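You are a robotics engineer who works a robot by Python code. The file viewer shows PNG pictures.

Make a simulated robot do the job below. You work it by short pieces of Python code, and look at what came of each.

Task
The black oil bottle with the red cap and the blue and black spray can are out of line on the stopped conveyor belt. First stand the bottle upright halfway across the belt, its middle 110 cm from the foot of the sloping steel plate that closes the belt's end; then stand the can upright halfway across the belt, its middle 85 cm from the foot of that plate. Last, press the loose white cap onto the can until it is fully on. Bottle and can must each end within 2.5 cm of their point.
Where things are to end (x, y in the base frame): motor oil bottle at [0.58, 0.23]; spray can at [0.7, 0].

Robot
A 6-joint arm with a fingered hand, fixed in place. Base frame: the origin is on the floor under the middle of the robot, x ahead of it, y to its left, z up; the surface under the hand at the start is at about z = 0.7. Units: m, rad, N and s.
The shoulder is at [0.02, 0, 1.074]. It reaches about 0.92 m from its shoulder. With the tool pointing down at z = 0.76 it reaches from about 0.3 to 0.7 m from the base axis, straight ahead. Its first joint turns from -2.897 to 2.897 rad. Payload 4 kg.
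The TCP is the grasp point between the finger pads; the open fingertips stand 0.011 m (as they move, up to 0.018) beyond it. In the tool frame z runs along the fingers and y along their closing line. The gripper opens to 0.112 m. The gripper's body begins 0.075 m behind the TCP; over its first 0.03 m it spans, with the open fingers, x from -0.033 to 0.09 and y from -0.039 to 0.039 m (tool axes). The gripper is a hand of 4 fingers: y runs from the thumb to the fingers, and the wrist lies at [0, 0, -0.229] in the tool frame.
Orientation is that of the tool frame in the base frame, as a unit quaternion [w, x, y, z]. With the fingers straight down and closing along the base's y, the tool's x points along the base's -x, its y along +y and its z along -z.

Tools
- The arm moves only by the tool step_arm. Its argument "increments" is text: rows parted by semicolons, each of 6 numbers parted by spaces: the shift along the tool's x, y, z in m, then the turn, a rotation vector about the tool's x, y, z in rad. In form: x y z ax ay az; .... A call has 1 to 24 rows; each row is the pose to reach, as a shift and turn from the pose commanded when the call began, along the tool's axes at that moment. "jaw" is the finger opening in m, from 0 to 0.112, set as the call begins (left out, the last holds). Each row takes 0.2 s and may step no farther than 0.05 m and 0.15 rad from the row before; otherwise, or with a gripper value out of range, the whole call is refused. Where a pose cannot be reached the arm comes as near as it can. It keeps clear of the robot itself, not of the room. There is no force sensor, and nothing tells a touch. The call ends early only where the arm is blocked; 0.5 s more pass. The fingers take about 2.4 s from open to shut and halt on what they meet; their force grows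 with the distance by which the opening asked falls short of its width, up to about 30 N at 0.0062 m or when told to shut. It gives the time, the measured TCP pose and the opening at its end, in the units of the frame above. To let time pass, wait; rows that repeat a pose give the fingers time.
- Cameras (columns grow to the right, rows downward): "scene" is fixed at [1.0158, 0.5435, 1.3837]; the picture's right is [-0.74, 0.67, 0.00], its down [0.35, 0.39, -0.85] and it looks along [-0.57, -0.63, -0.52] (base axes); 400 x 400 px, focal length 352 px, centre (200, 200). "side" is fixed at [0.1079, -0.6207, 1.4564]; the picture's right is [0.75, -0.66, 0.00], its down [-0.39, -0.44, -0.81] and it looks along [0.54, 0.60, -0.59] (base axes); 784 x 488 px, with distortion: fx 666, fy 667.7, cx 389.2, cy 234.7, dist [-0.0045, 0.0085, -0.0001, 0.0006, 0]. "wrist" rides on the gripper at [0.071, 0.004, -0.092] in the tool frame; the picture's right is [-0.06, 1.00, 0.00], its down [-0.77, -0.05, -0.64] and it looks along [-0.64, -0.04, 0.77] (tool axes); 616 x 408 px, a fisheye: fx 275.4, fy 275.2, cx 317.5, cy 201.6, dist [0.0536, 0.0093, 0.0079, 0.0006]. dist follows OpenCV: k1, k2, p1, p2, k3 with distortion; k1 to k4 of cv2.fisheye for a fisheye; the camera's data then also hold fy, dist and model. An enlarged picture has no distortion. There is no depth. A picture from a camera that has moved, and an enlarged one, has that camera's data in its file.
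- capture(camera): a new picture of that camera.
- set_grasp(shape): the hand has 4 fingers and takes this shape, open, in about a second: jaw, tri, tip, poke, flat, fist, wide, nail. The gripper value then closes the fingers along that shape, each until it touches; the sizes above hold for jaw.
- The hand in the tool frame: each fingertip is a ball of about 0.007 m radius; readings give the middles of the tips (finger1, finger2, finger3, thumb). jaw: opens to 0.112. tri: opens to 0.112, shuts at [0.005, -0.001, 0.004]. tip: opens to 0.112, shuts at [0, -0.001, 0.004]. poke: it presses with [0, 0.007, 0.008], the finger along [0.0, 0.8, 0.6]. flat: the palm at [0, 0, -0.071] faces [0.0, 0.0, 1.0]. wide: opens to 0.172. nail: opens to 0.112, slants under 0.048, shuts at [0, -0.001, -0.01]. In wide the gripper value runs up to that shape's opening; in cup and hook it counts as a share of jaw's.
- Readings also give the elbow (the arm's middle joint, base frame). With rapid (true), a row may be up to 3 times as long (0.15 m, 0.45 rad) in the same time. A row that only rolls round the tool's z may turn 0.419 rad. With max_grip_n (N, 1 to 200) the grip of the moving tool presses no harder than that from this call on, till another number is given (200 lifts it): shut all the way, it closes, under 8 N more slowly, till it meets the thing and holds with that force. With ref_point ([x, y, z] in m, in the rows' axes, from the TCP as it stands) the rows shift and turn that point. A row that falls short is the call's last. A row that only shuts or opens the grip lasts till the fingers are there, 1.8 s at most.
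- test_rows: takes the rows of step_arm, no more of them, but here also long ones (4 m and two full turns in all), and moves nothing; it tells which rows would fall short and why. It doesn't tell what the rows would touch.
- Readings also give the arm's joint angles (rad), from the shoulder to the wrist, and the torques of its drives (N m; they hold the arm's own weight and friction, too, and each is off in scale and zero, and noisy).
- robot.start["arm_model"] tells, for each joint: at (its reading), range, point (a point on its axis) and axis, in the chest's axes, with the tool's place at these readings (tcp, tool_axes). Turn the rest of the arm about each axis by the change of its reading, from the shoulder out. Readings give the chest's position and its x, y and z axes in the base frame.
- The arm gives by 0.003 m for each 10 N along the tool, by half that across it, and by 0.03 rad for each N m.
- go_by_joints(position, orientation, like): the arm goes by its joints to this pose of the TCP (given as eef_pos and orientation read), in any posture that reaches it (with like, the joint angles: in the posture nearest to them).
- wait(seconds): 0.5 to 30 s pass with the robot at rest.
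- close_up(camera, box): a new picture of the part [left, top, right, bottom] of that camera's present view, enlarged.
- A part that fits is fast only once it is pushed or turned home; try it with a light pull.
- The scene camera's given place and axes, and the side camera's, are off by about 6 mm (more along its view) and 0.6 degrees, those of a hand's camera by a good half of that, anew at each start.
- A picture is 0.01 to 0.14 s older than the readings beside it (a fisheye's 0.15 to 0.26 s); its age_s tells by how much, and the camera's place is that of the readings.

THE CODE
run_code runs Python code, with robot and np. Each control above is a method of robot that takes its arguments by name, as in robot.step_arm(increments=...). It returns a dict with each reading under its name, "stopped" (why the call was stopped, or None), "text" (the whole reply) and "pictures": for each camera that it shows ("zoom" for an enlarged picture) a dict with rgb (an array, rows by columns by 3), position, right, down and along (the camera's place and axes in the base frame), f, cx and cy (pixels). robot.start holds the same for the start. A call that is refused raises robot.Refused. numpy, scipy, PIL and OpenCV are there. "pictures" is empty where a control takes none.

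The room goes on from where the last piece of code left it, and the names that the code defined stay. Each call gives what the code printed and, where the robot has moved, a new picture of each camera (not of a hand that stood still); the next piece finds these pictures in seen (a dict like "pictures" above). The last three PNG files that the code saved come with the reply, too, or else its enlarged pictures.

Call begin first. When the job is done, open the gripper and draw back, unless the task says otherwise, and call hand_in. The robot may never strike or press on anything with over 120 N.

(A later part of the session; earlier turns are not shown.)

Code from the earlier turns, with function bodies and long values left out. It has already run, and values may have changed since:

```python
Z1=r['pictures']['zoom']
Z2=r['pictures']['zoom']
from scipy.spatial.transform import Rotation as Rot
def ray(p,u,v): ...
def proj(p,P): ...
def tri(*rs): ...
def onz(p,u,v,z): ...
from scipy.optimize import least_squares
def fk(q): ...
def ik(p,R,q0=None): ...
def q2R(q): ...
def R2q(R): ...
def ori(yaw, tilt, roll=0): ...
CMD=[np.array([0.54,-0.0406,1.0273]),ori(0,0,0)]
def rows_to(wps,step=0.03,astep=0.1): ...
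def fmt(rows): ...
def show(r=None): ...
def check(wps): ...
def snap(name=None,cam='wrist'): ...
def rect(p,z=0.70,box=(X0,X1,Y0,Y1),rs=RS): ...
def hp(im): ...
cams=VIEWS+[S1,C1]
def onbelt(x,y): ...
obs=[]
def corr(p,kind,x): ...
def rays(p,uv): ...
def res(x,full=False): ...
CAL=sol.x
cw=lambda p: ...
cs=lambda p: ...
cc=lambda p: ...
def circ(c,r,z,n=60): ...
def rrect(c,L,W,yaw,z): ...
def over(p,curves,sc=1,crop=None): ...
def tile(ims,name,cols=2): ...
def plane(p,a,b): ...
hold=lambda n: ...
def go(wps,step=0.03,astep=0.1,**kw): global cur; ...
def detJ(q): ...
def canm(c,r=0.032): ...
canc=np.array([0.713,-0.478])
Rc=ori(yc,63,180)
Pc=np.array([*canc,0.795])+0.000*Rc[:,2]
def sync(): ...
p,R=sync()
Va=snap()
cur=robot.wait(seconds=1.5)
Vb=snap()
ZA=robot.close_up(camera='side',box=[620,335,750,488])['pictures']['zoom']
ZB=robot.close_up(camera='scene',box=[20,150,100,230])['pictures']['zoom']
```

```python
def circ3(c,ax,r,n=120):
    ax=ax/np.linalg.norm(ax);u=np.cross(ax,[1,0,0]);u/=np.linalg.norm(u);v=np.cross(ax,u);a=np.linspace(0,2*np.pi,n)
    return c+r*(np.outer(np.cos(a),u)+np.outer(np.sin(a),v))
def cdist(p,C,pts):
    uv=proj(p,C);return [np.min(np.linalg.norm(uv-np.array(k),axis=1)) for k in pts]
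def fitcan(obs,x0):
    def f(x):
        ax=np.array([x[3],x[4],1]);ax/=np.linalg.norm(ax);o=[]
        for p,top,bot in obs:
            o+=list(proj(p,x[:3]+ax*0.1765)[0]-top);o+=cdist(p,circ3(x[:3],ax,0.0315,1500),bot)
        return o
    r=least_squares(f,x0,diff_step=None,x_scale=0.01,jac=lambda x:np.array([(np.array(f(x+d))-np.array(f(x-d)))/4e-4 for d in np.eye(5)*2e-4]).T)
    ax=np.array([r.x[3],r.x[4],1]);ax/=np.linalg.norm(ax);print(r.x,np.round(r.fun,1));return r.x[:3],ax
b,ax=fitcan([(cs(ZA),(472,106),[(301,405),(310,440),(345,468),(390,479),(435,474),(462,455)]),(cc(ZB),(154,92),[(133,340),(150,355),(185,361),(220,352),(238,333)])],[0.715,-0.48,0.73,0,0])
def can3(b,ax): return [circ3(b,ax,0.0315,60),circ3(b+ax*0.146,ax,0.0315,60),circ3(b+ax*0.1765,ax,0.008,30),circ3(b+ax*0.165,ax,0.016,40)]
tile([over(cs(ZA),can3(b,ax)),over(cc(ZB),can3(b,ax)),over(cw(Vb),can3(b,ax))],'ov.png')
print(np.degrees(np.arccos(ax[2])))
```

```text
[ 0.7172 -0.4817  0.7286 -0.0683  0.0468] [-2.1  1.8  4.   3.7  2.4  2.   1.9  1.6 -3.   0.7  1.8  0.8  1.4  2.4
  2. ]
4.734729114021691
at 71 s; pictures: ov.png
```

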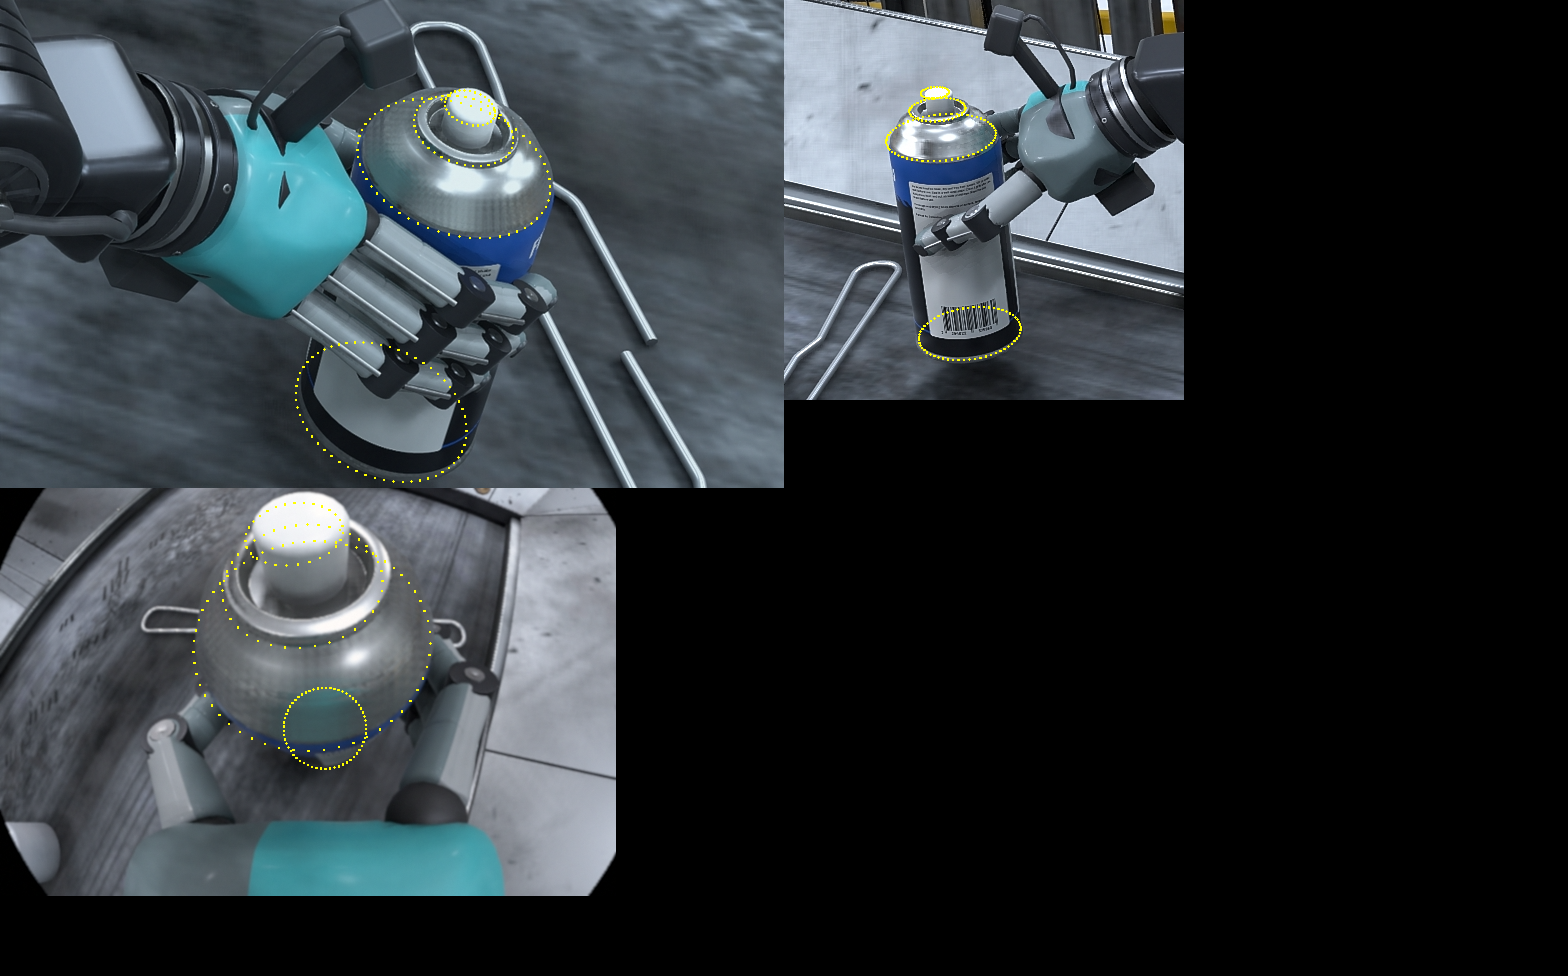

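```python
b_t=CMD[1].T@(b-CMD[0]);ax_t=CMD[1].T@ax;print(b_t,ax_t)
def canpose(xy,z,yaw):
    R=ori(yaw,63,180);a=R@ax_t;rv=np.cross(a,[0,0,1]);rv*=np.arcsin(np.linalg.norm(rv))/np.linalg.norm(rv)
    R=Rot.from_rotvec(rv).as_matrix()@R
    return np.array([xy[0],xy[1],z])-R@b_t,R
TC=[0.70,-0.001]
wp=[canpose([0.712,-0.475],0.79,-34),canpose([0.70,-0.25],0.80,-19),canpose(TC,0.79,0),canpose(TC,0.718,0)]
check(wp)
t=robot.test_rows(increments=fmt(wp))['text'];assert 'every row' in t
go(wp[:1],step=0.012,astep=0.03)
go(wp[1:3],step=0.02,astep=0.05)
go(wp[3:],step=0.012)
ZA=robot.close_up(camera='side',box=[340,170,490,320])['pictures']['zoom']
ZB=robot.close_up(camera='scene',box=[100,215,200,315])['pictures']['zoom']
```

```text
[-0.084   0.0037  0.0471] [ 0.85   -0.0019 -0.5268]
[ 0.7167 -0.4755  0.8555] [ 0.6   1.33  0.    0.92 -0.01 -0.17  1.56] 0.0
[ 0.7174 -0.4744  0.8863] [ 0.6   1.27  0.    0.92 -0.01 -0.07  1.57] 0.0
[ 0.7143 -0.4179  0.8888] [ 0.55  1.17  0.    1.17 -0.02 -0.21  1.56] 0.0
[ 0.7113 -0.3613  0.8913] [ 0.49  1.1   0.    1.35 -0.03 -0.32  1.55] 0.0
[ 0.7082 -0.3047  0.8938] [ 0.43  1.04  0.    1.49 -0.03 -0.4   1.54] 0.0
[ 0.7051 -0.2481  0.8963] [ 0.36  0.99  0.    1.61 -0.03 -0.47  1.55] 0.0
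[ 0.7049 -0.198   0.8943] [ 0.29  0.97  0.    1.67 -0.03 -0.52  1.54] 0.0
[ 0.7047 -0.1478  0.8923] [ 0.22  0.96  0.    1.73 -0.02 -0.56  1.55] 0.0
[ 0.7045 -0.0977  0.8903] [ 0.15  0.95  0.    1.76 -0.02 -0.59  1.55] 0.0
[ 0.7044 -0.0476  0.8883] [ 0.07  0.95  0.    1.79 -0.01 -0.61  1.57] 0.0
[0.7042 0.0025 0.8863] [-0.01  0.95  0.    1.79  0.   -0.62  1.58] 0.0
[0.7042 0.0025 0.8503] [-0.01  1.03  0.    1.77  0.   -0.67  1.58] 0.0
[0.7042 0.0025 0.8143] [-0.01  1.11  0.    1.73  0.   -0.72  1.58] 0.0
t 72.2 pos [ 0.7165 -0.4735  0.8872] err [-0.0009  0.0009  0.0009] rot err [-0.0012 -0.0011 -0.0007] w 0.0568 stopped None
 q [0.599, 1.272, 0.0, 0.925, -0.005, -0.073, 1.569] tq [-0.86, -29.89, -0.29, -8.2, 0.29, -1.39, 0.15]
t 78.0 pos [0.7053 0.0042 0.8856] err [ 0.0011  0.0017 -0.0007] rot err [-0.0001  0.0055  0.0011] w 0.0565 stopped None
 q [-0.009, 0.951, 0.0, 1.787, 0.007, -0.609, 1.58] tq [-0.03, -24.95, -0.09, -5.74, 0.31, -1.45, 0.18]
t 79.6 pos [0.705  0.0029 0.8141] err [ 0.0008  0.0004 -0.0002] rot err [0.0006 0.0038 0.0038] w 0.0565 stopped None
 q [-0.007, 1.115, 0.0, 1.723, 0.005, -0.709, 1.578] tq [-0.34, -25.93, 0.05, -5.31, 0.2, -1.49, 0.12]
at 80 s; pictures: scene, wrist, side, 111_zoom.png, 112_zoom.png
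```

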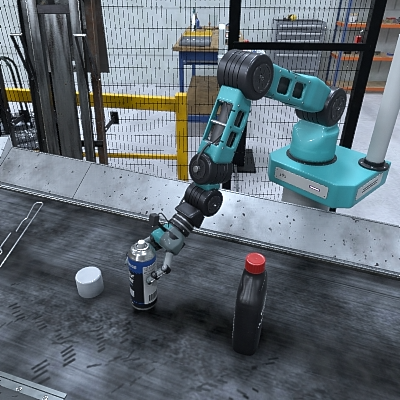

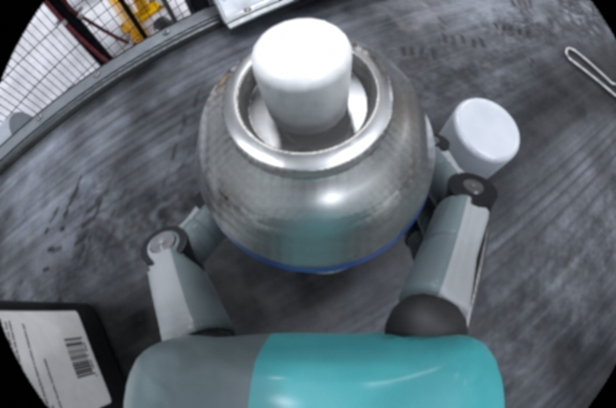

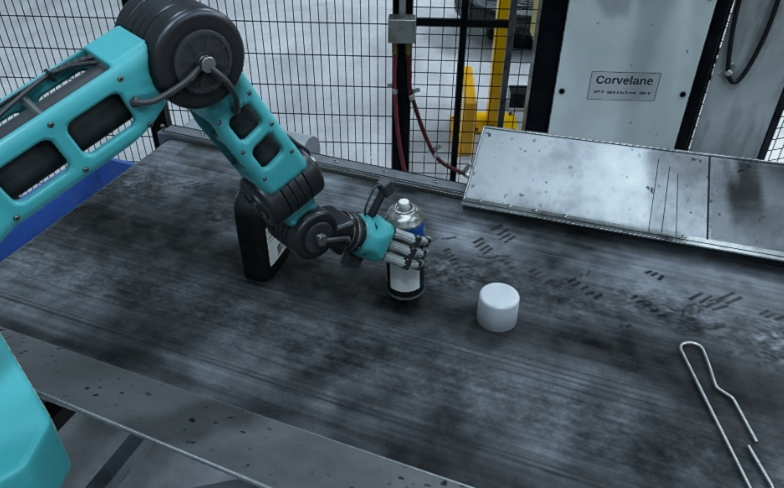

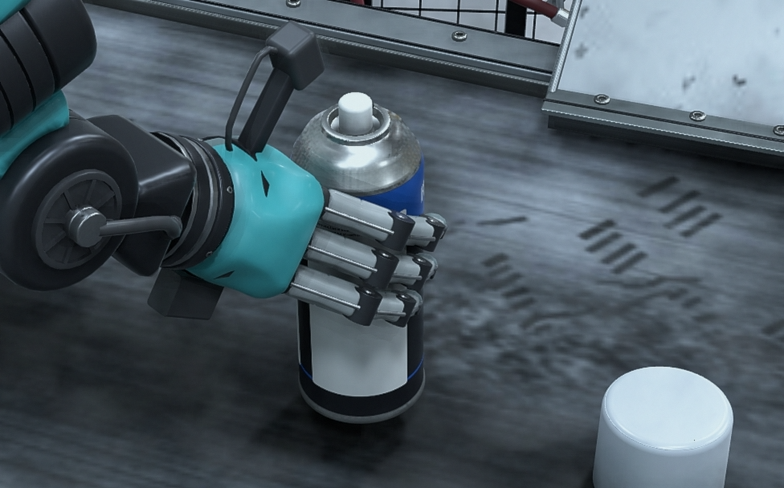

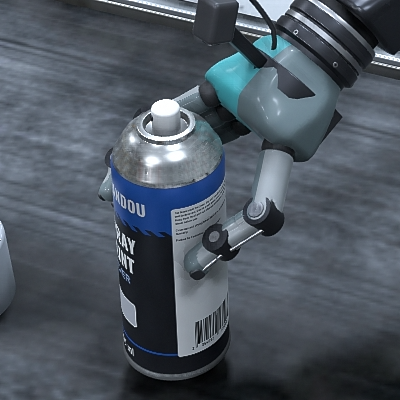

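```python
b,ax=fitcan([(cs(ZA),(355,100),[(300,385),(312,408),(335,419),(362,423),(395,416),(418,399),(425,380)]),(cc(ZB),(165,107),[(127,355),(145,374),(175,381),(205,374),(224,356)])],[0.70,0,0.718,0,0])
print(b,ax,np.degrees(np.arccos(ax[2])))
tile([over(cs(ZA),can3(b,ax)),over(cc(ZB),can3(b,ax))],'ov.png')
b_t=CMD[1].T@(b-CMD[0]);ax_t=CMD[1].T@ax
go([canpose(TC,0.712,0)],step=0.005,astep=0.02)
for z in (0.706,0.703,0.701):
    go([canpose(TC,z,0)],step=0.003)
```

```text
[ 0.708   0.0007  0.7168 -0.0492  0.0034] [-2.2  3.7  0.1  0.9  0.2  0.4  1.1  2.7  4.1 -2.4  3.9  2.4  0.7  1.8
  3.8  3.7]
[0.708  0.0007 0.7168] [-0.0491  0.0034  0.9988] 2.8234795006453957
t 80.5 pos [0.7004 0.     0.8094] err [-0.0006 -0.0004 -0.0002] rot err [-0.0008  0.002   0.0004] w 0.0565 stopped None
 q [0.003, 1.107, 0.0, 1.721, -0.007, -0.651, 1.569] tq [-1.07, -25.36, -0.29, -4.86, 0.22, -1.4, 0.22]
t 81.2 pos [0.7004 0.0001 0.8035] err [-0.0006 -0.0003 -0.0001] rot err [-0.0008  0.002   0.0004] w 0.0565 stopped None
 q [0.002, 1.119, 0.0, 1.714, -0.007, -0.658, 1.569] tq [-0.41, -25.98, -0.22, -5.04, 0.17, -1.51, 0.14]
t 81.7 pos [0.7001 0.0004 0.8014] err [-0.0009 -0.      0.0008] rot err [-0.0008  0.002   0.0004] w 0.0565 stopped None
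 q [0.0, 1.126, 0.0, 1.712, -0.005, -0.661, 1.571] tq [-0.75, -25.97, -0.01, -4.91, 0.29, -1.46, 0.11]
t 82.2 pos [0.701  0.0007 0.7983] err [ 0.      0.0003 -0.0003] rot err [-0.0008  0.002   0.0004] w 0.0565 stopped None
 q [0.0, 1.131, 0.0, 1.709, -0.005, -0.663, 1.571] tq [-0.9, -25.74, -0.15, -4.58, 0.24, -1.52, 0.17]
at 82 s; pictures: scene, wrist, side, ov.png
```

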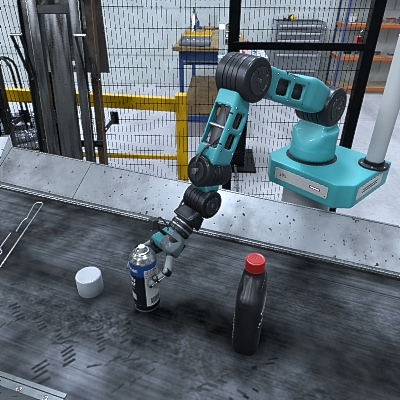

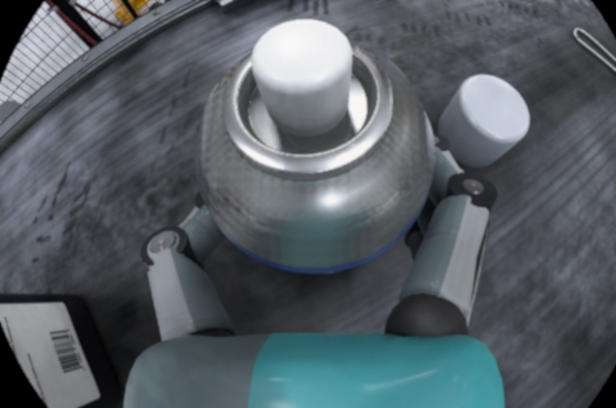

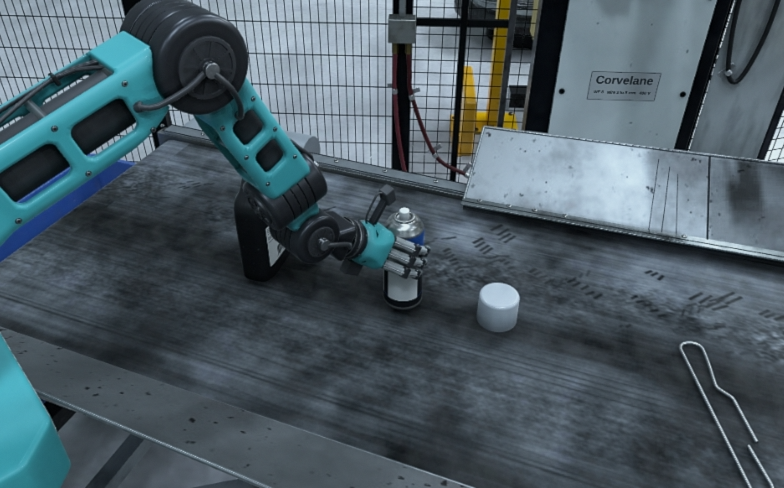

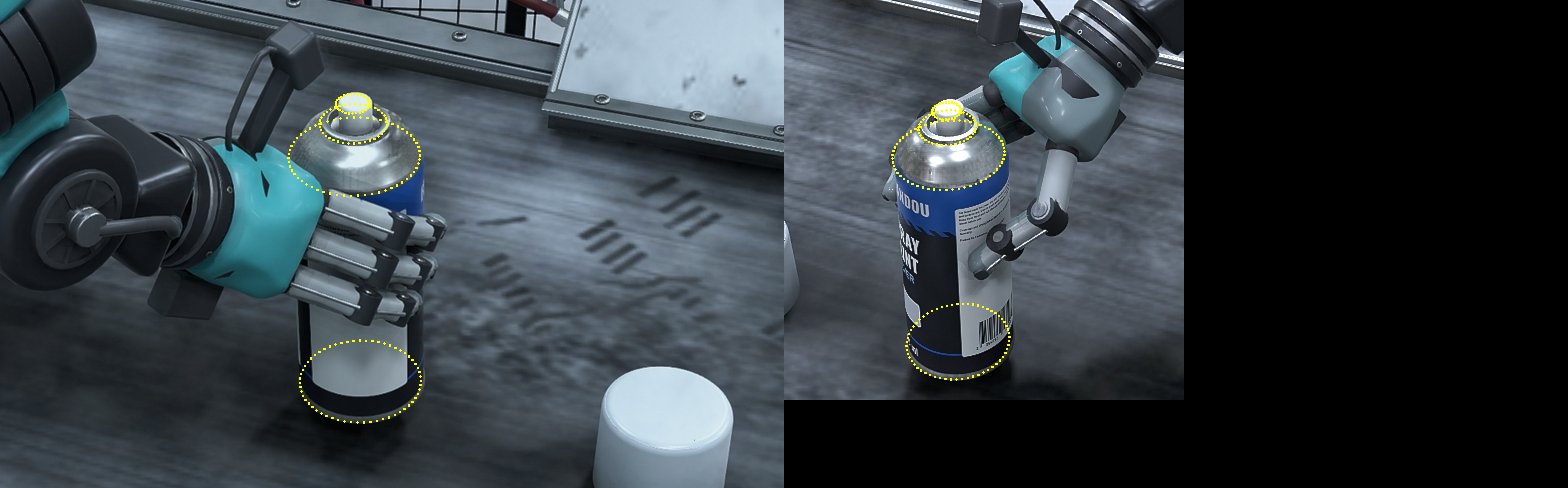

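```python
for z in (0.6995,0.698,0.6965,0.695):
    go([canpose(TC,z,0)],step=0.003)
    if cur['joint torques'][5]>-0.95: break
print(z)
ZA=robot.close_up(camera='side',box=[340,180,490,330])['pictures']['zoom']
```

```text
t 82.7 pos [0.7002 0.0024 0.7968] err [-0.0008  0.002  -0.0003] rot err [-0.0008  0.002   0.0004] w 0.0565 stopped None
 q [0.0, 1.136, 0.0, 1.705, -0.005, -0.665, 1.571] tq [-0.9, -25.9, -0.18, -5.04, 0.21, -1.51, 0.12]
t 83.2 pos [0.6999 0.0004 0.7949] err [-0.0011 -0.     -0.0007] rot err [ 0.     -0.0007  0.0031] w 0.0565 stopped None
 q [0.0, 1.138, 0.0, 1.707, -0.005, -0.67, 1.571] tq [-0.34, -25.2, -0.13, -3.62, 0.28, -0.98, 0.1]
t 83.6 pos [0.7011 0.0006 0.7949] err [0.0001 0.0002 0.0008] rot err [ 0.     -0.0007  0.0031] w 0.0565 stopped None
 q [0.0, 1.14, 0.0, 1.705, -0.005, -0.67, 1.573] tq [-0.37, -22.68, 0.01, -3.84, 0.51, -0.65, 0.16]
0.6965
at 84 s; pictures: scene, wrist, side, 122_zoom.png
```

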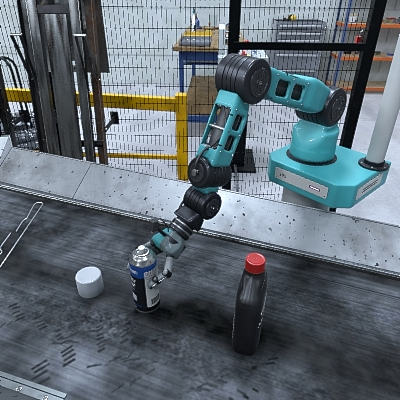

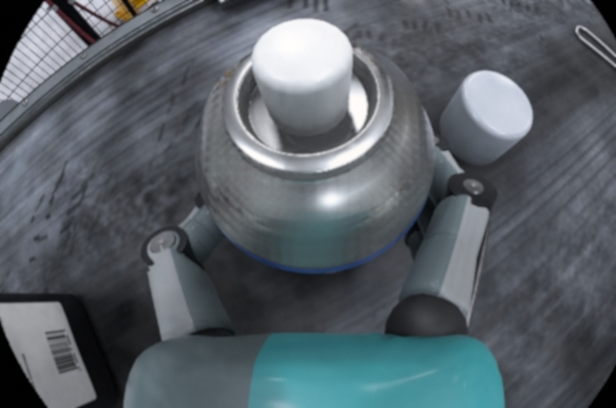

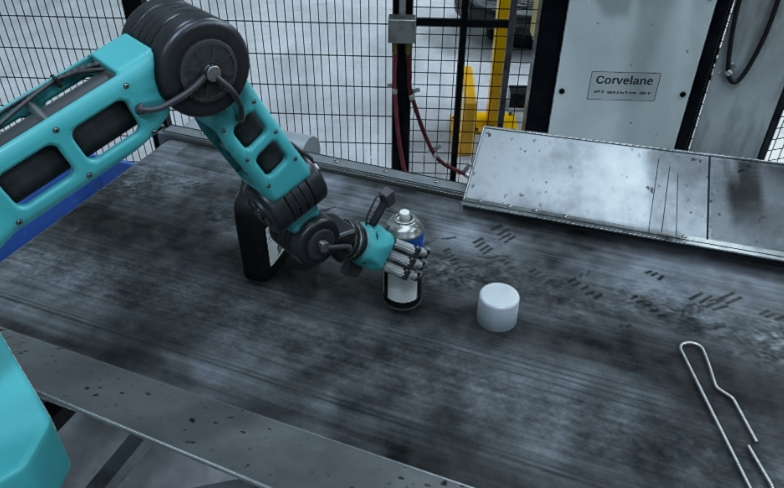

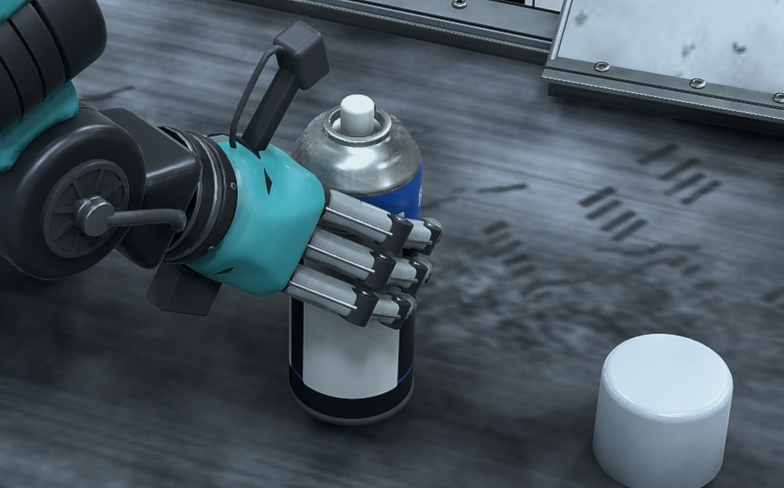

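```python
go(hold(5),jaw=0.070)
go(hold(7),jaw=0.112)
p0,R0=CMD[0].copy(),CMD[1].copy()
wp=[(p0-0.085*R0[:,2],R0),([0.63,0,0.93],ori(0,45,180))]
check(wp)
t=robot.test_rows(increments=fmt([(np.array(a),b) for a,b in wp]))['text'];assert 'every row' in t
go(wp,step=0.015)
robot.wait(seconds=0.5);V10=snap()
ZA=robot.close_up(camera='side',box=[340,190,530,340])['pictures']['zoom']
ZB=robot.close_up(camera='scene',box=[65,225,170,330])['pictures']['zoom']
```

```text
t 85.6 pos [0.7002 0.0007 0.7952] err [-0.0008  0.0003  0.0011] rot err [-0.0018  0.002   0.0022] w 0.072 stopped None
 q [0.0, 1.141, 0.0, 1.705, -0.005, -0.67, 1.571] tq [-0.67, -23.47, -0.25, -3.68, 0.22, -0.69, 0.15]
t 88.0 pos [0.7002 0.0007 0.7952] err [-0.0008  0.0003  0.0011] rot err [-0.0018  0.002   0.0022] w 0.1118 stopped None
 q [0.0, 1.141, 0.0, 1.705, -0.005, -0.67, 1.571] tq [-0.73, -23.36, -0.11, -3.39, 0.23, -0.66, 0.21]
[0.666  0.0003 0.8182] [ 0.    1.05  0.    1.87 -0.01 -0.75  1.57] 0.0
[0.631  0.0002 0.8423] [ 0.    0.97  0.    2.03 -0.01 -0.82  1.57] 0.0
[0.6305 0.0001 0.8862] [ 0.    0.83  0.    2.02 -0.   -0.58  1.57] 0.0
[0.63 0.   0.93] [-0.    0.71  0.    1.98  0.   -0.33  1.57] 0.0
t 90.8 pos [0.6288 0.0014 0.9295] err [-0.0012  0.0014 -0.0005] rot err [ 0.0029 -0.0031  0.0034] w 0.1118 stopped None
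 q [-0.002, 0.705, 0.0, 1.979, 0.0, -0.332, 1.574] tq [-0.24, -20.1, 0.24, -4.47, 0.18, -0.67, 0.12]
at 91 s; pictures: scene, wrist, side, 130_zoom.png, 131_zoom.png
```

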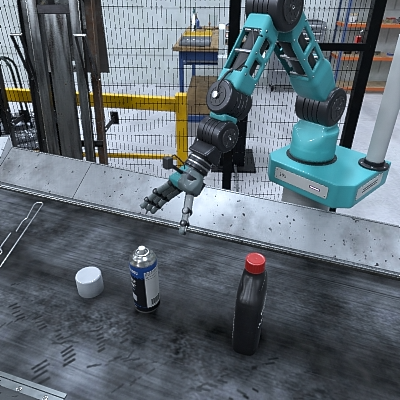

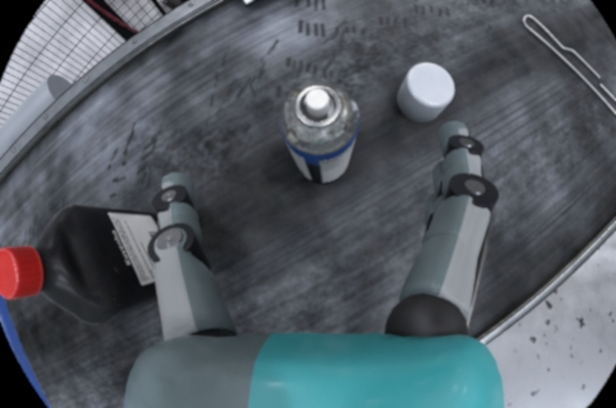

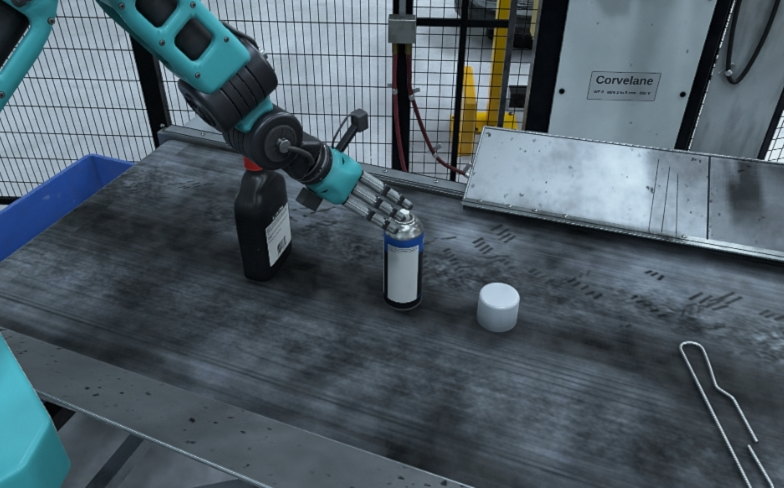

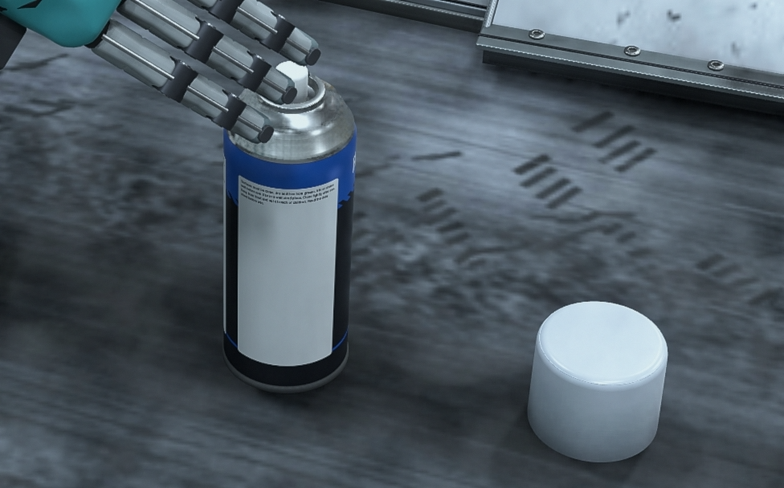

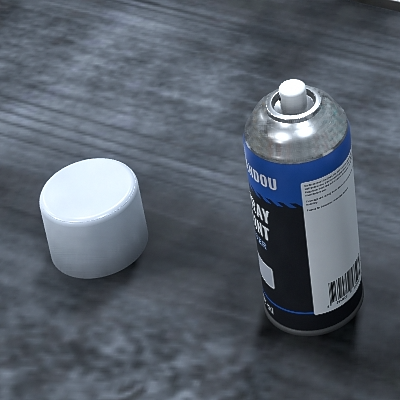

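```python
_ray,_proj=ray,proj
def ray(p,u,v): return _ray(p,u+0.5,v+0.5)
def proj(p,P): return _proj(p,P)-0.5
OB=[]
for k,p in enumerate(cams):
    ids=[n for n,o in enumerate(obs) for kk,uv in o if kk==k];uv=[uv for o in obs for kk,uv in o if kk==k]
    B=np.stack([p['right'],p['down'],p['along']],1)
    OB.append((np.array(ids,int),rays(p,uv)@B))
CAL=least_squares(res,CAL,loss='soft_l1',x_scale=0.005).x
print(CAL[:18].reshape(3,6),CAL[18],res(CAL,1))
print('red',tri(ray(cs(Z1),198,72),ray(cc(Z2),268,68)))
print('cap',tri(ray(cs(ZA),602,343),ray(cc(ZB),89,189)))
print('can',tri(ray(cw(V10),316,97),ray(cc(ZB),292,87)))
wp=[([0.66,-0.02,0.97],ori(0,30,180))]
go(wp)
go([([0.76,-0.138,0.90],ori(-10,30,180))])
p,R=sync();CMD[0],CMD[1]=p,R
cur=robot.set_grasp(shape='tip');print(cur['text'])
V11=snap()
ZC=robot.close_up(camera='side',box=[360,190,450,320])['pictures']['zoom']
ZD=robot.close_up(camera='scene',box=[105,240,180,315])['pictures']['zoom']
```

```text
[[ 0.0041  0.0004 -0.002  -0.0016  0.0023 -0.0011]
 [-0.0001 -0.0035  0.0007 -0.0001  0.0074  0.0012]
 [-0.0021  0.0021 -0.0085  0.0018  0.0063  0.0005]] 0.6996626985165899 [np.float64(0.43), np.float64(0.6), np.float64(0.27), np.float64(0.27), np.float64(0.24), np.float64(0.31), np.float64(0.94), np.float64(0.16), np.float64(0.24)]
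red (array([ 0.6138, -0.1849,  0.9262]), [0.0008, 0.0008])
cap (array([ 0.7796, -0.1411,  0.7495]), [0.0005, 0.0005])
can (array([ 0.698 , -0.0028,  0.8766]), [0.0013, 0.0013])
t 92.3 pos [ 0.6602 -0.0174  0.9702] err [0.0002 0.0026 0.0002] rot err [ 0.0005 -0.0003 -0.0019] w 0.1118 stopped None
 q [0.04, 0.698, 0.0, 1.621, -0.023, 0.298, 1.545] tq [-0.74, -20.35, 0.03, -5.55, 0.13, -0.54, 0.13]
t 94.0 pos [ 0.7584 -0.1371  0.8992] err [-0.0016  0.0009 -0.0008] rot err [ 0.0022  0.0076 -0.0013] w 0.1118 stopped None
 q [0.185, 1.086, 0.0, 1.025, -0.005, 0.515, 1.566] tq [-1.12, -26.01, -0.34, -6.57, 0.35, -0.55, 0.15]
8 res 0.00024201915585719824 dp [-0.0006  0.0007  0.0005] dR [-0.0001 -0.0004  0.0004]
t: 94.9
eef_pos: [0.7583, -0.1366, 0.8995]
orientation: [0.023, 0.963, -0.085, 0.255]
width: 0.1118
shape: tip
fingertips: [[0.0191, 0.0845, -0.0088], [0.0007, 0.0635, 0.0038], [-0.0191, 0.0842, -0.0085], [0.0001, -0.0636, 0.0036]]
joint angles: [0.185, 1.084, 0.0, 1.028, -0.003, 0.51, 1.566]
joint torques: [-0.53, -25.62, -0.35, -6.52, 0.23, -0.46, 0.14]
elbow: [0.3759, -0.0673, 1.2218]
chest position: [0.0008, 0.0, 1.0744]
chest axes: [[1.0, 0.0, 0.0], [0.0, 1.0, 0.0], [0.0, 0.0, 1.0]]
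at 95 s; pictures: scene, wrist, side, 145_zoom.png, 146_zoom.png
```

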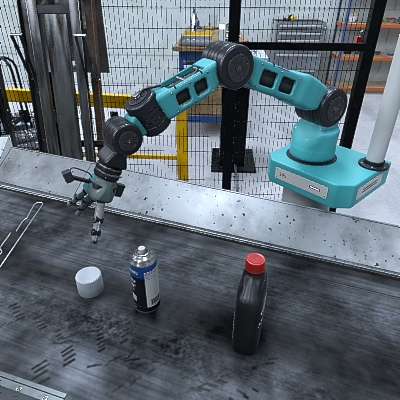

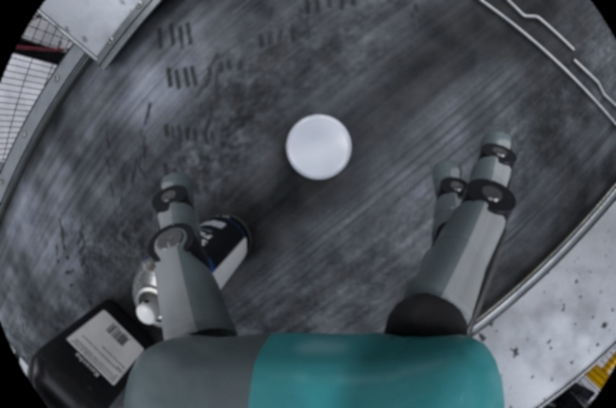

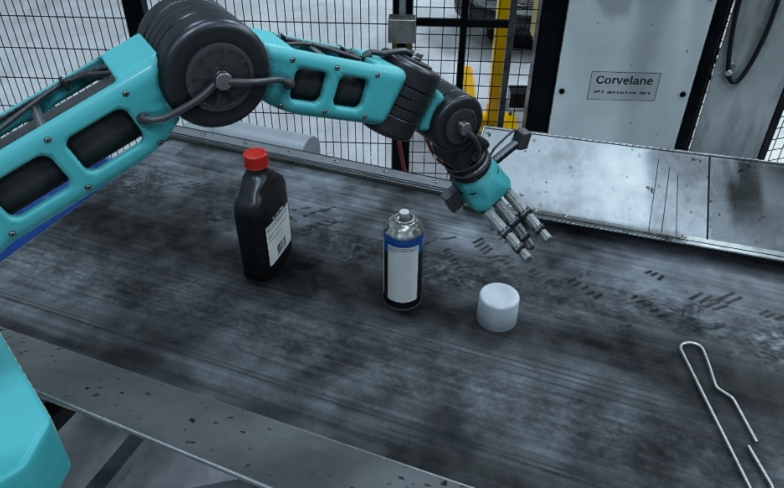

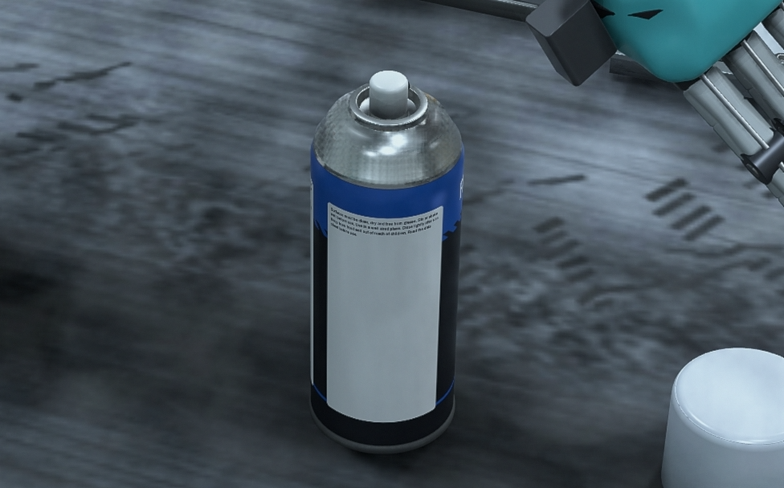

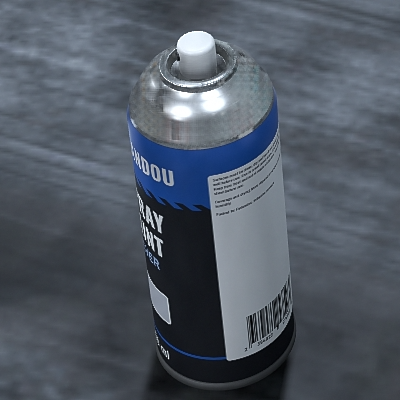

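```python
P,e=tri(ray(cs(ZC),389,79),ray(cc(ZD),196,42));print('nozzle',P,e)
CAN=P[:2].copy()
print('cap from wrist',onz(cw(V11),318.5,146,0.7485))
CAP=np.array([0.780,-0.1412])
def capm(c,z=0.7): return [circ(c,0.032,z),circ(c,0.032,z+0.047),circ(c,0.029,z+0.0495)]
def canm(c,r=0.0315): return [circ(c,r,0.7),circ(c,r,0.846),circ(c,0.008,0.8765),circ(c,0.016,0.865)]
tile([over(cs(ZC),canm(CAN)),over(cc(ZD),canm(CAN),2),over(cw(V11),capm(CAP),6,[270,100,370,200]),over(cs(ZSa),capm(CAP))],'ov.png')
for tl in (25,28,30,33):
    print(tl,ik(np.array([0.778,-0.141,0.735]),ori(-10,tl,180)))
for tl in (0,5,10):
    print(tl,ik(np.array([0.698,0,0.90]),ori(0,tl,180)))
```

```text
nozzle [ 0.6986 -0.0006  0.8778] [0.0007, 0.0007]
cap from wrist [ 0.7817 -0.1415  0.7485]
25 (array([ 0.1862,  1.5376,  0.    ,  0.5184, -0.0062,  0.6491,  1.5641]), np.float64(6.973669076075161e-10))
28 (array([ 0.1864,  1.4837,  0.    ,  0.6671, -0.0063,  0.5021,  1.5635]), np.float64(7.490946567420262e-11))
30 (array([ 0.1865,  1.4596,  0.    ,  0.7406, -0.0066,  0.4178,  1.5632]), np.float64(3.341000832753755e-08))
33 (array([ 0.1868,  1.4331,  0.    ,  0.8307, -0.007 ,  0.3018,  1.5627]), np.float64(1.8780097125394156e-10))
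0 (array([-0.    ,  1.2135,  0.    ,  0.6342,  0.    ,  1.2939,  1.5709]), np.float64(3.901274604483186e-09))
5 (array([-0.    ,  1.1154,  0.    ,  0.8582,  0.    ,  1.0807,  1.5709]), np.float64(2.1678011403539938e-11))
10 (array([-0.    ,  1.046 ,  0.    ,  1.0234,  0.    ,  0.8975,  1.5709]), np.float64(7.792817218305325e-11))
at 95 s; pictures: ov.png
```

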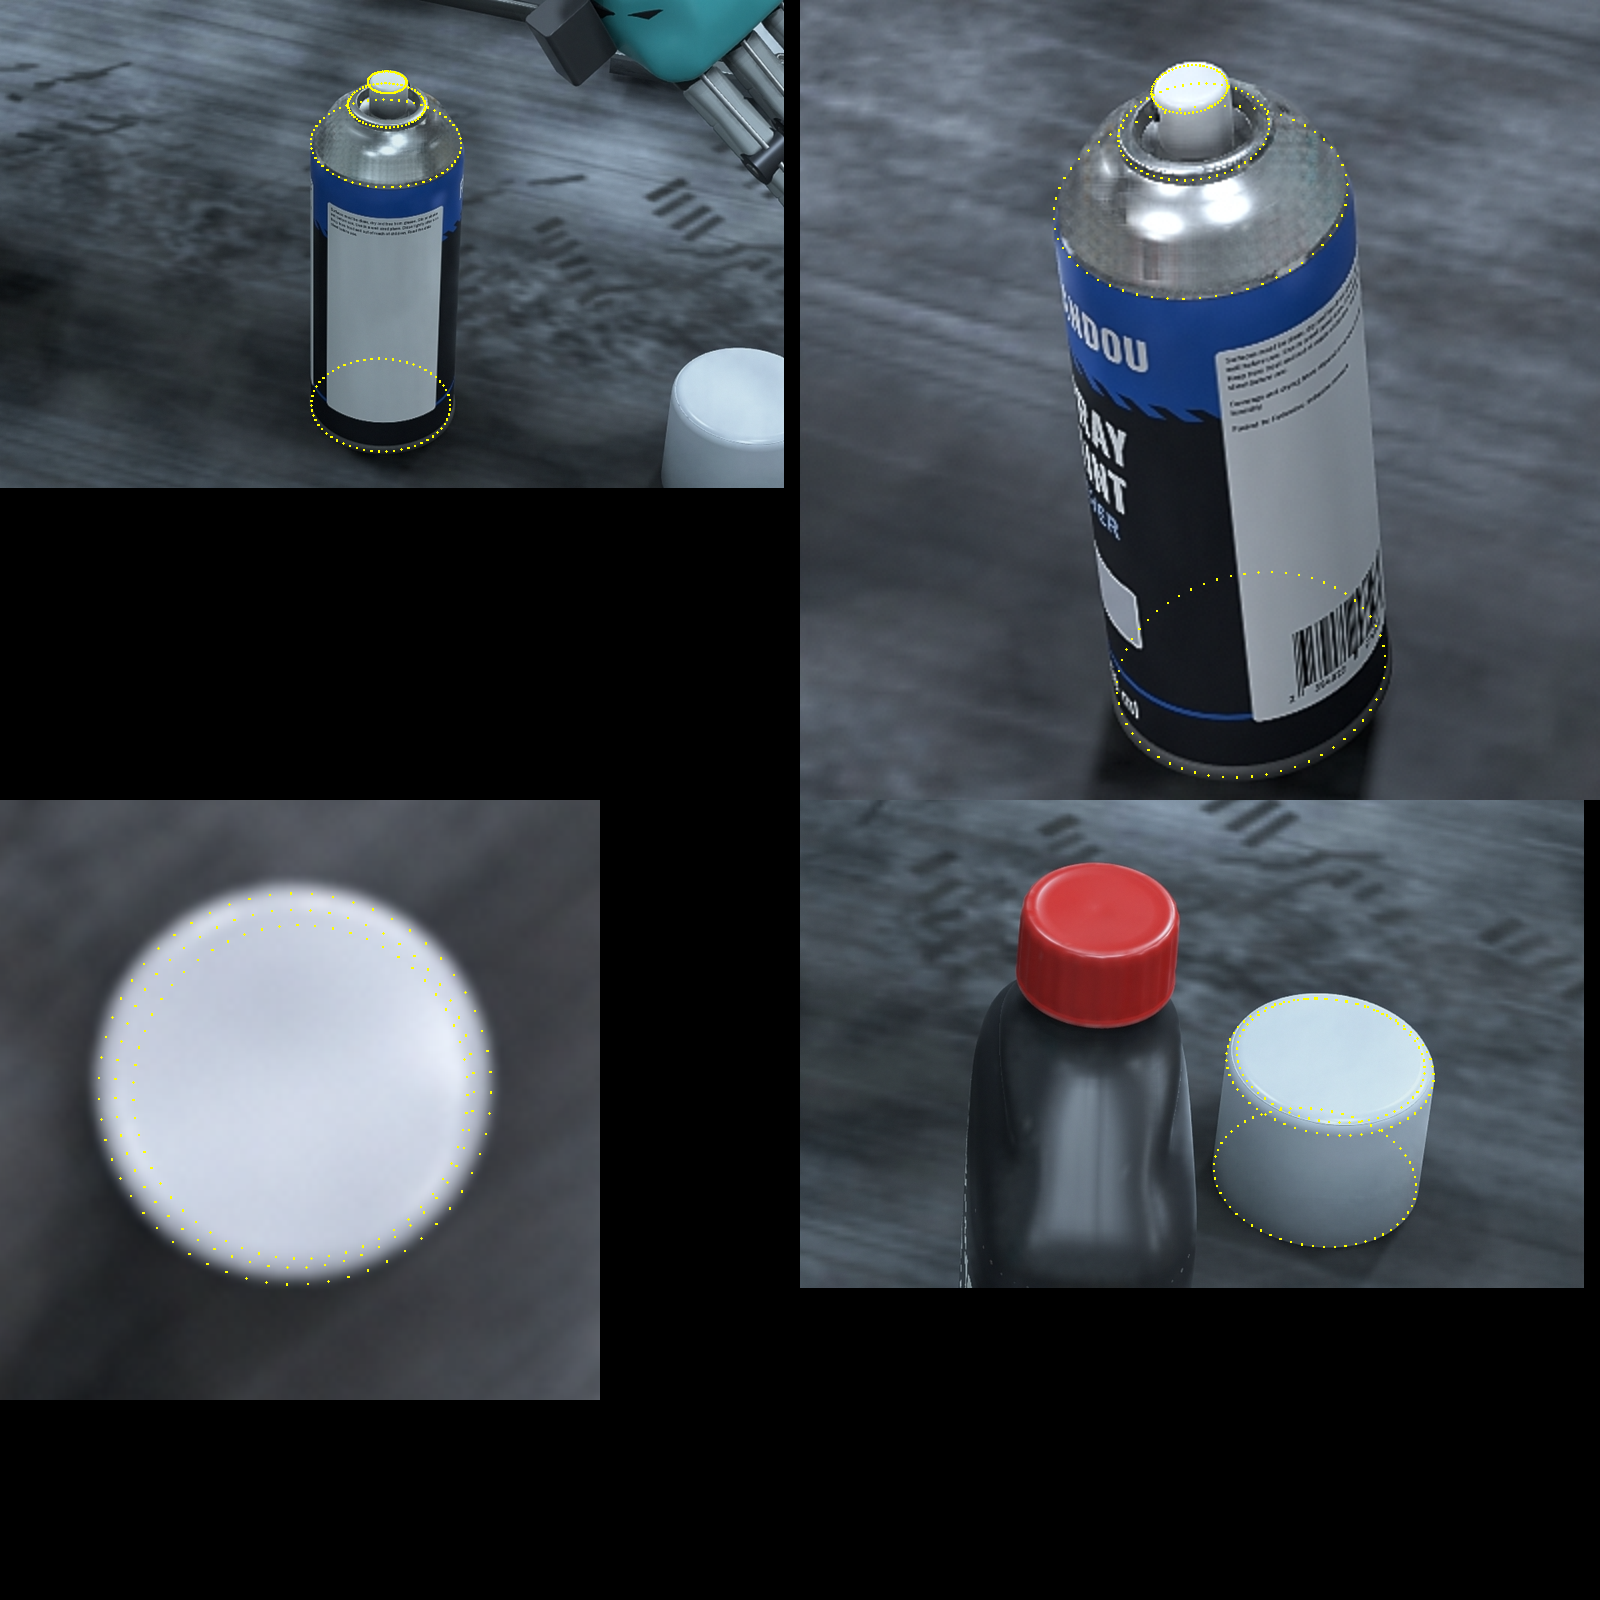

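```python
CAP=np.array([0.7805,-0.1413])
Rk=ori(-10,30,180);Pk=np.array([*CAP,0.731])-0.004*Rk[:,2]
wp=[(Pk-0.07*Rk[:,2]+[0,0,0.02],Rk),(Pk+[0,0,0.035],Rk),(Pk,Rk)]
t=robot.test_rows(increments=fmt(wp))['text'];assert 'every row' in t
go(wp,step=0.012,jaw=0.095)
robot.wait(seconds=0.5);V12=snap()
ZA=robot.close_up(camera='side',box=[440,255,560,350])['pictures']['zoom']
ZB=robot.close_up(camera='scene',box=[55,240,130,315])['pictures']['zoom']
tips=[np.array([CMD[0]+CMD[1]@np.array(k)]) for k in cur['fingertips']]
tile([over(cs(ZA),capm(CAP)+tips),over(cc(ZB),capm(CAP)+tips),over(cw(V12),capm(CAP)+tips,2,[130,60,520,300])],'ov.png')
print(cur['fingertips'])
```

```text
t 98.5 pos [ 0.7776 -0.1424  0.7336] err [-0.0009 -0.0014 -0.0009] rot err [0.0015 0.0058 0.0006] w 0.0943 stopped None
 q [0.187, 1.47, 0.0, 0.716, -0.005, 0.438, 1.562] tq [-1.31, -26.78, -0.27, -6.57, 0.27, -0.37, 0.22]
[[0.0196, 0.0831, -0.0072], [0.0001, 0.0541, 0.004], [-0.0192, 0.087, -0.011], [-0.0001, -0.0551, 0.0034]]
at 99 s; pictures: scene, wrist, side, ov.png
```

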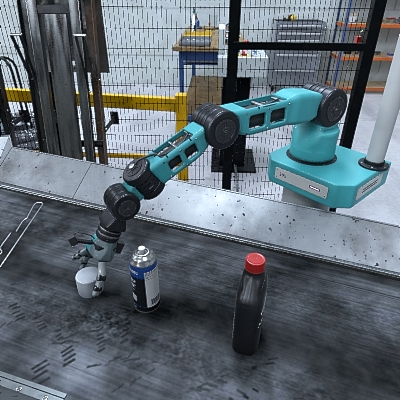

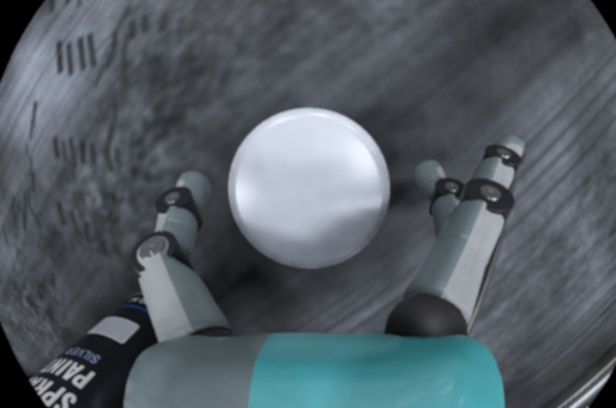

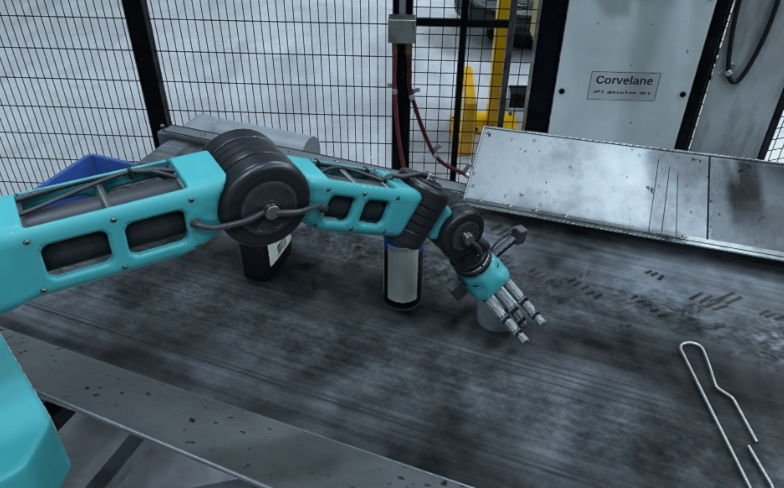

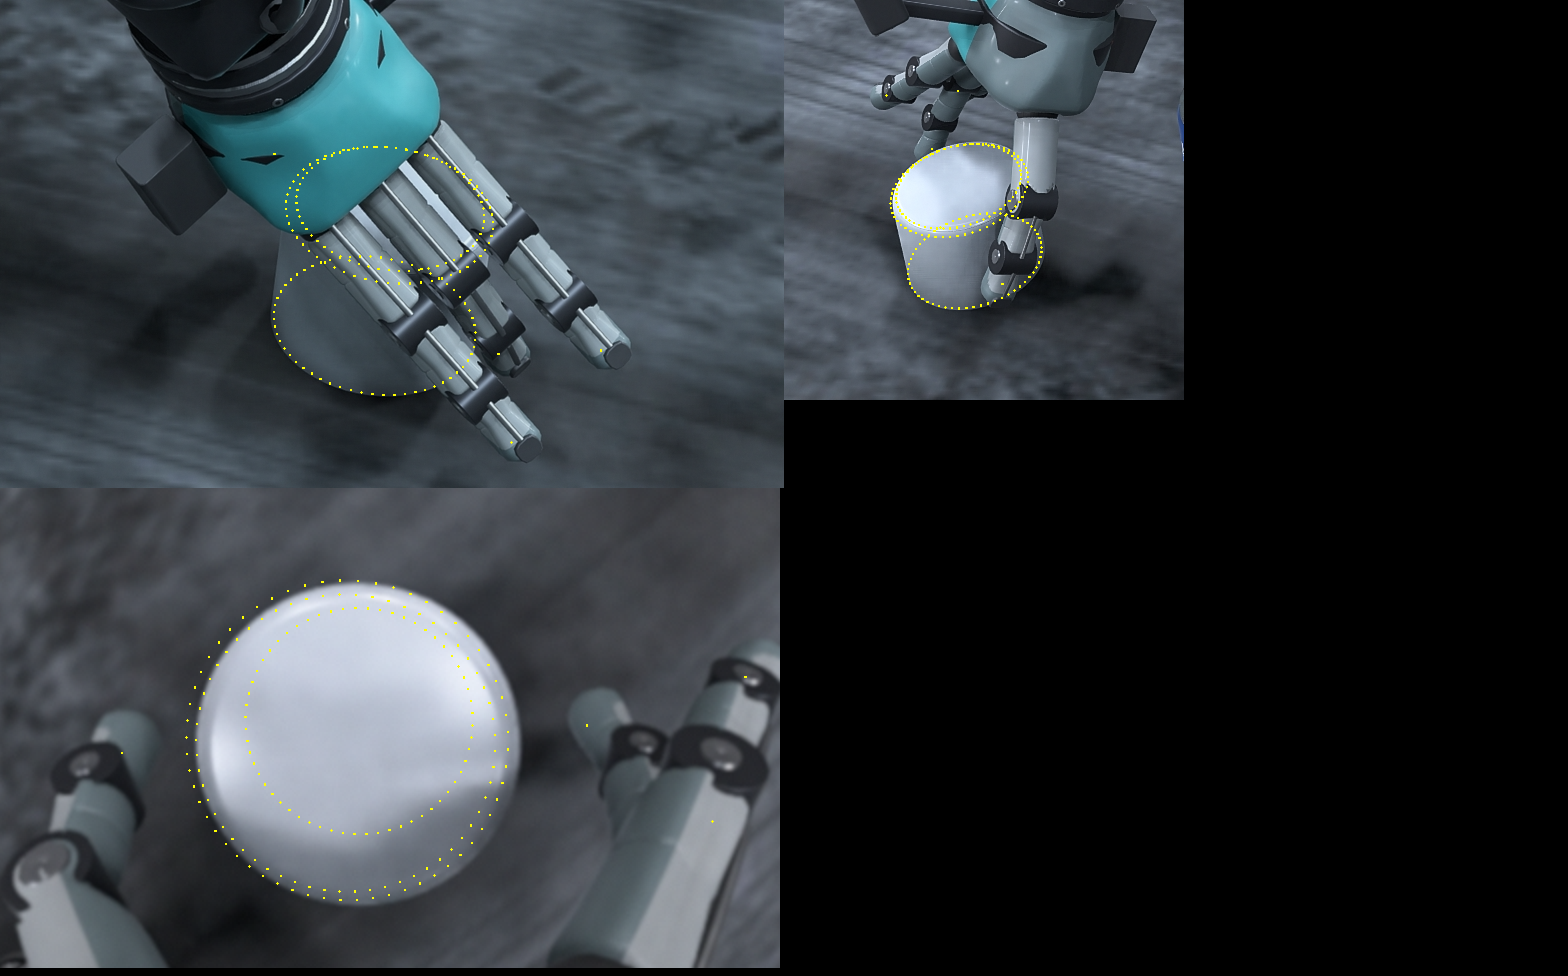

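```python
go(hold(4),jaw=0.074)
go(hold(8),jaw=0.0,max_grip_n=10)
print(cur['fingertips'])
V13=snap('grip')
go([(Pk+[0,0,0.03],Rk)],step=0.008)
print(cur['fingertips'])
```

```text
t 100.9 pos [ 0.7776 -0.1422  0.734 ] err [-0.0009 -0.0012 -0.0005] rot err [0.0015 0.0058 0.0006] w 0.0753 stopped None
 q [0.187, 1.47, 0.0, 0.716, -0.005, 0.438, 1.562] tq [-0.69, -27.07, -0.41, -6.05, 0.19, -0.4, 0.17]
t 103.6 pos [ 0.7776 -0.1422  0.7339] err [-0.0009 -0.0012 -0.0006] rot err [0.0015 0.0058 0.0006] w 0.0605 stopped None
 q [0.187, 1.47, 0.0, 0.716, -0.005, 0.438, 1.562] tq [-0.61, -27.37, -0.1, -6.15, 0.21, -0.43, 0.1]
[[0.0192, 0.0712, 0.001], [0.0001, 0.0351, 0.0043], [-0.0191, 0.0692, 0.0013], [0.0003, -0.0395, 0.0025]]
t 104.9 pos [ 0.7789 -0.142   0.7648] err [ 0.0004 -0.001   0.0003] rot err [ 0.0001  0.0059 -0.0018] w 0.068 stopped None
 q [0.187, 1.398, 0.0, 0.782, -0.005, 0.443, 1.564] tq [-0.77, -27.78, -0.22, -6.3, 0.22, -0.56, 0.2]
[[0.0192, 0.0661, 0.0033], [0.0001, 0.0351, 0.0043], [-0.0188, 0.0657, 0.0038], [0.0003, -0.0395, 0.0025]]
at 105 s; pictures: scene, wrist, side, grip.png
```

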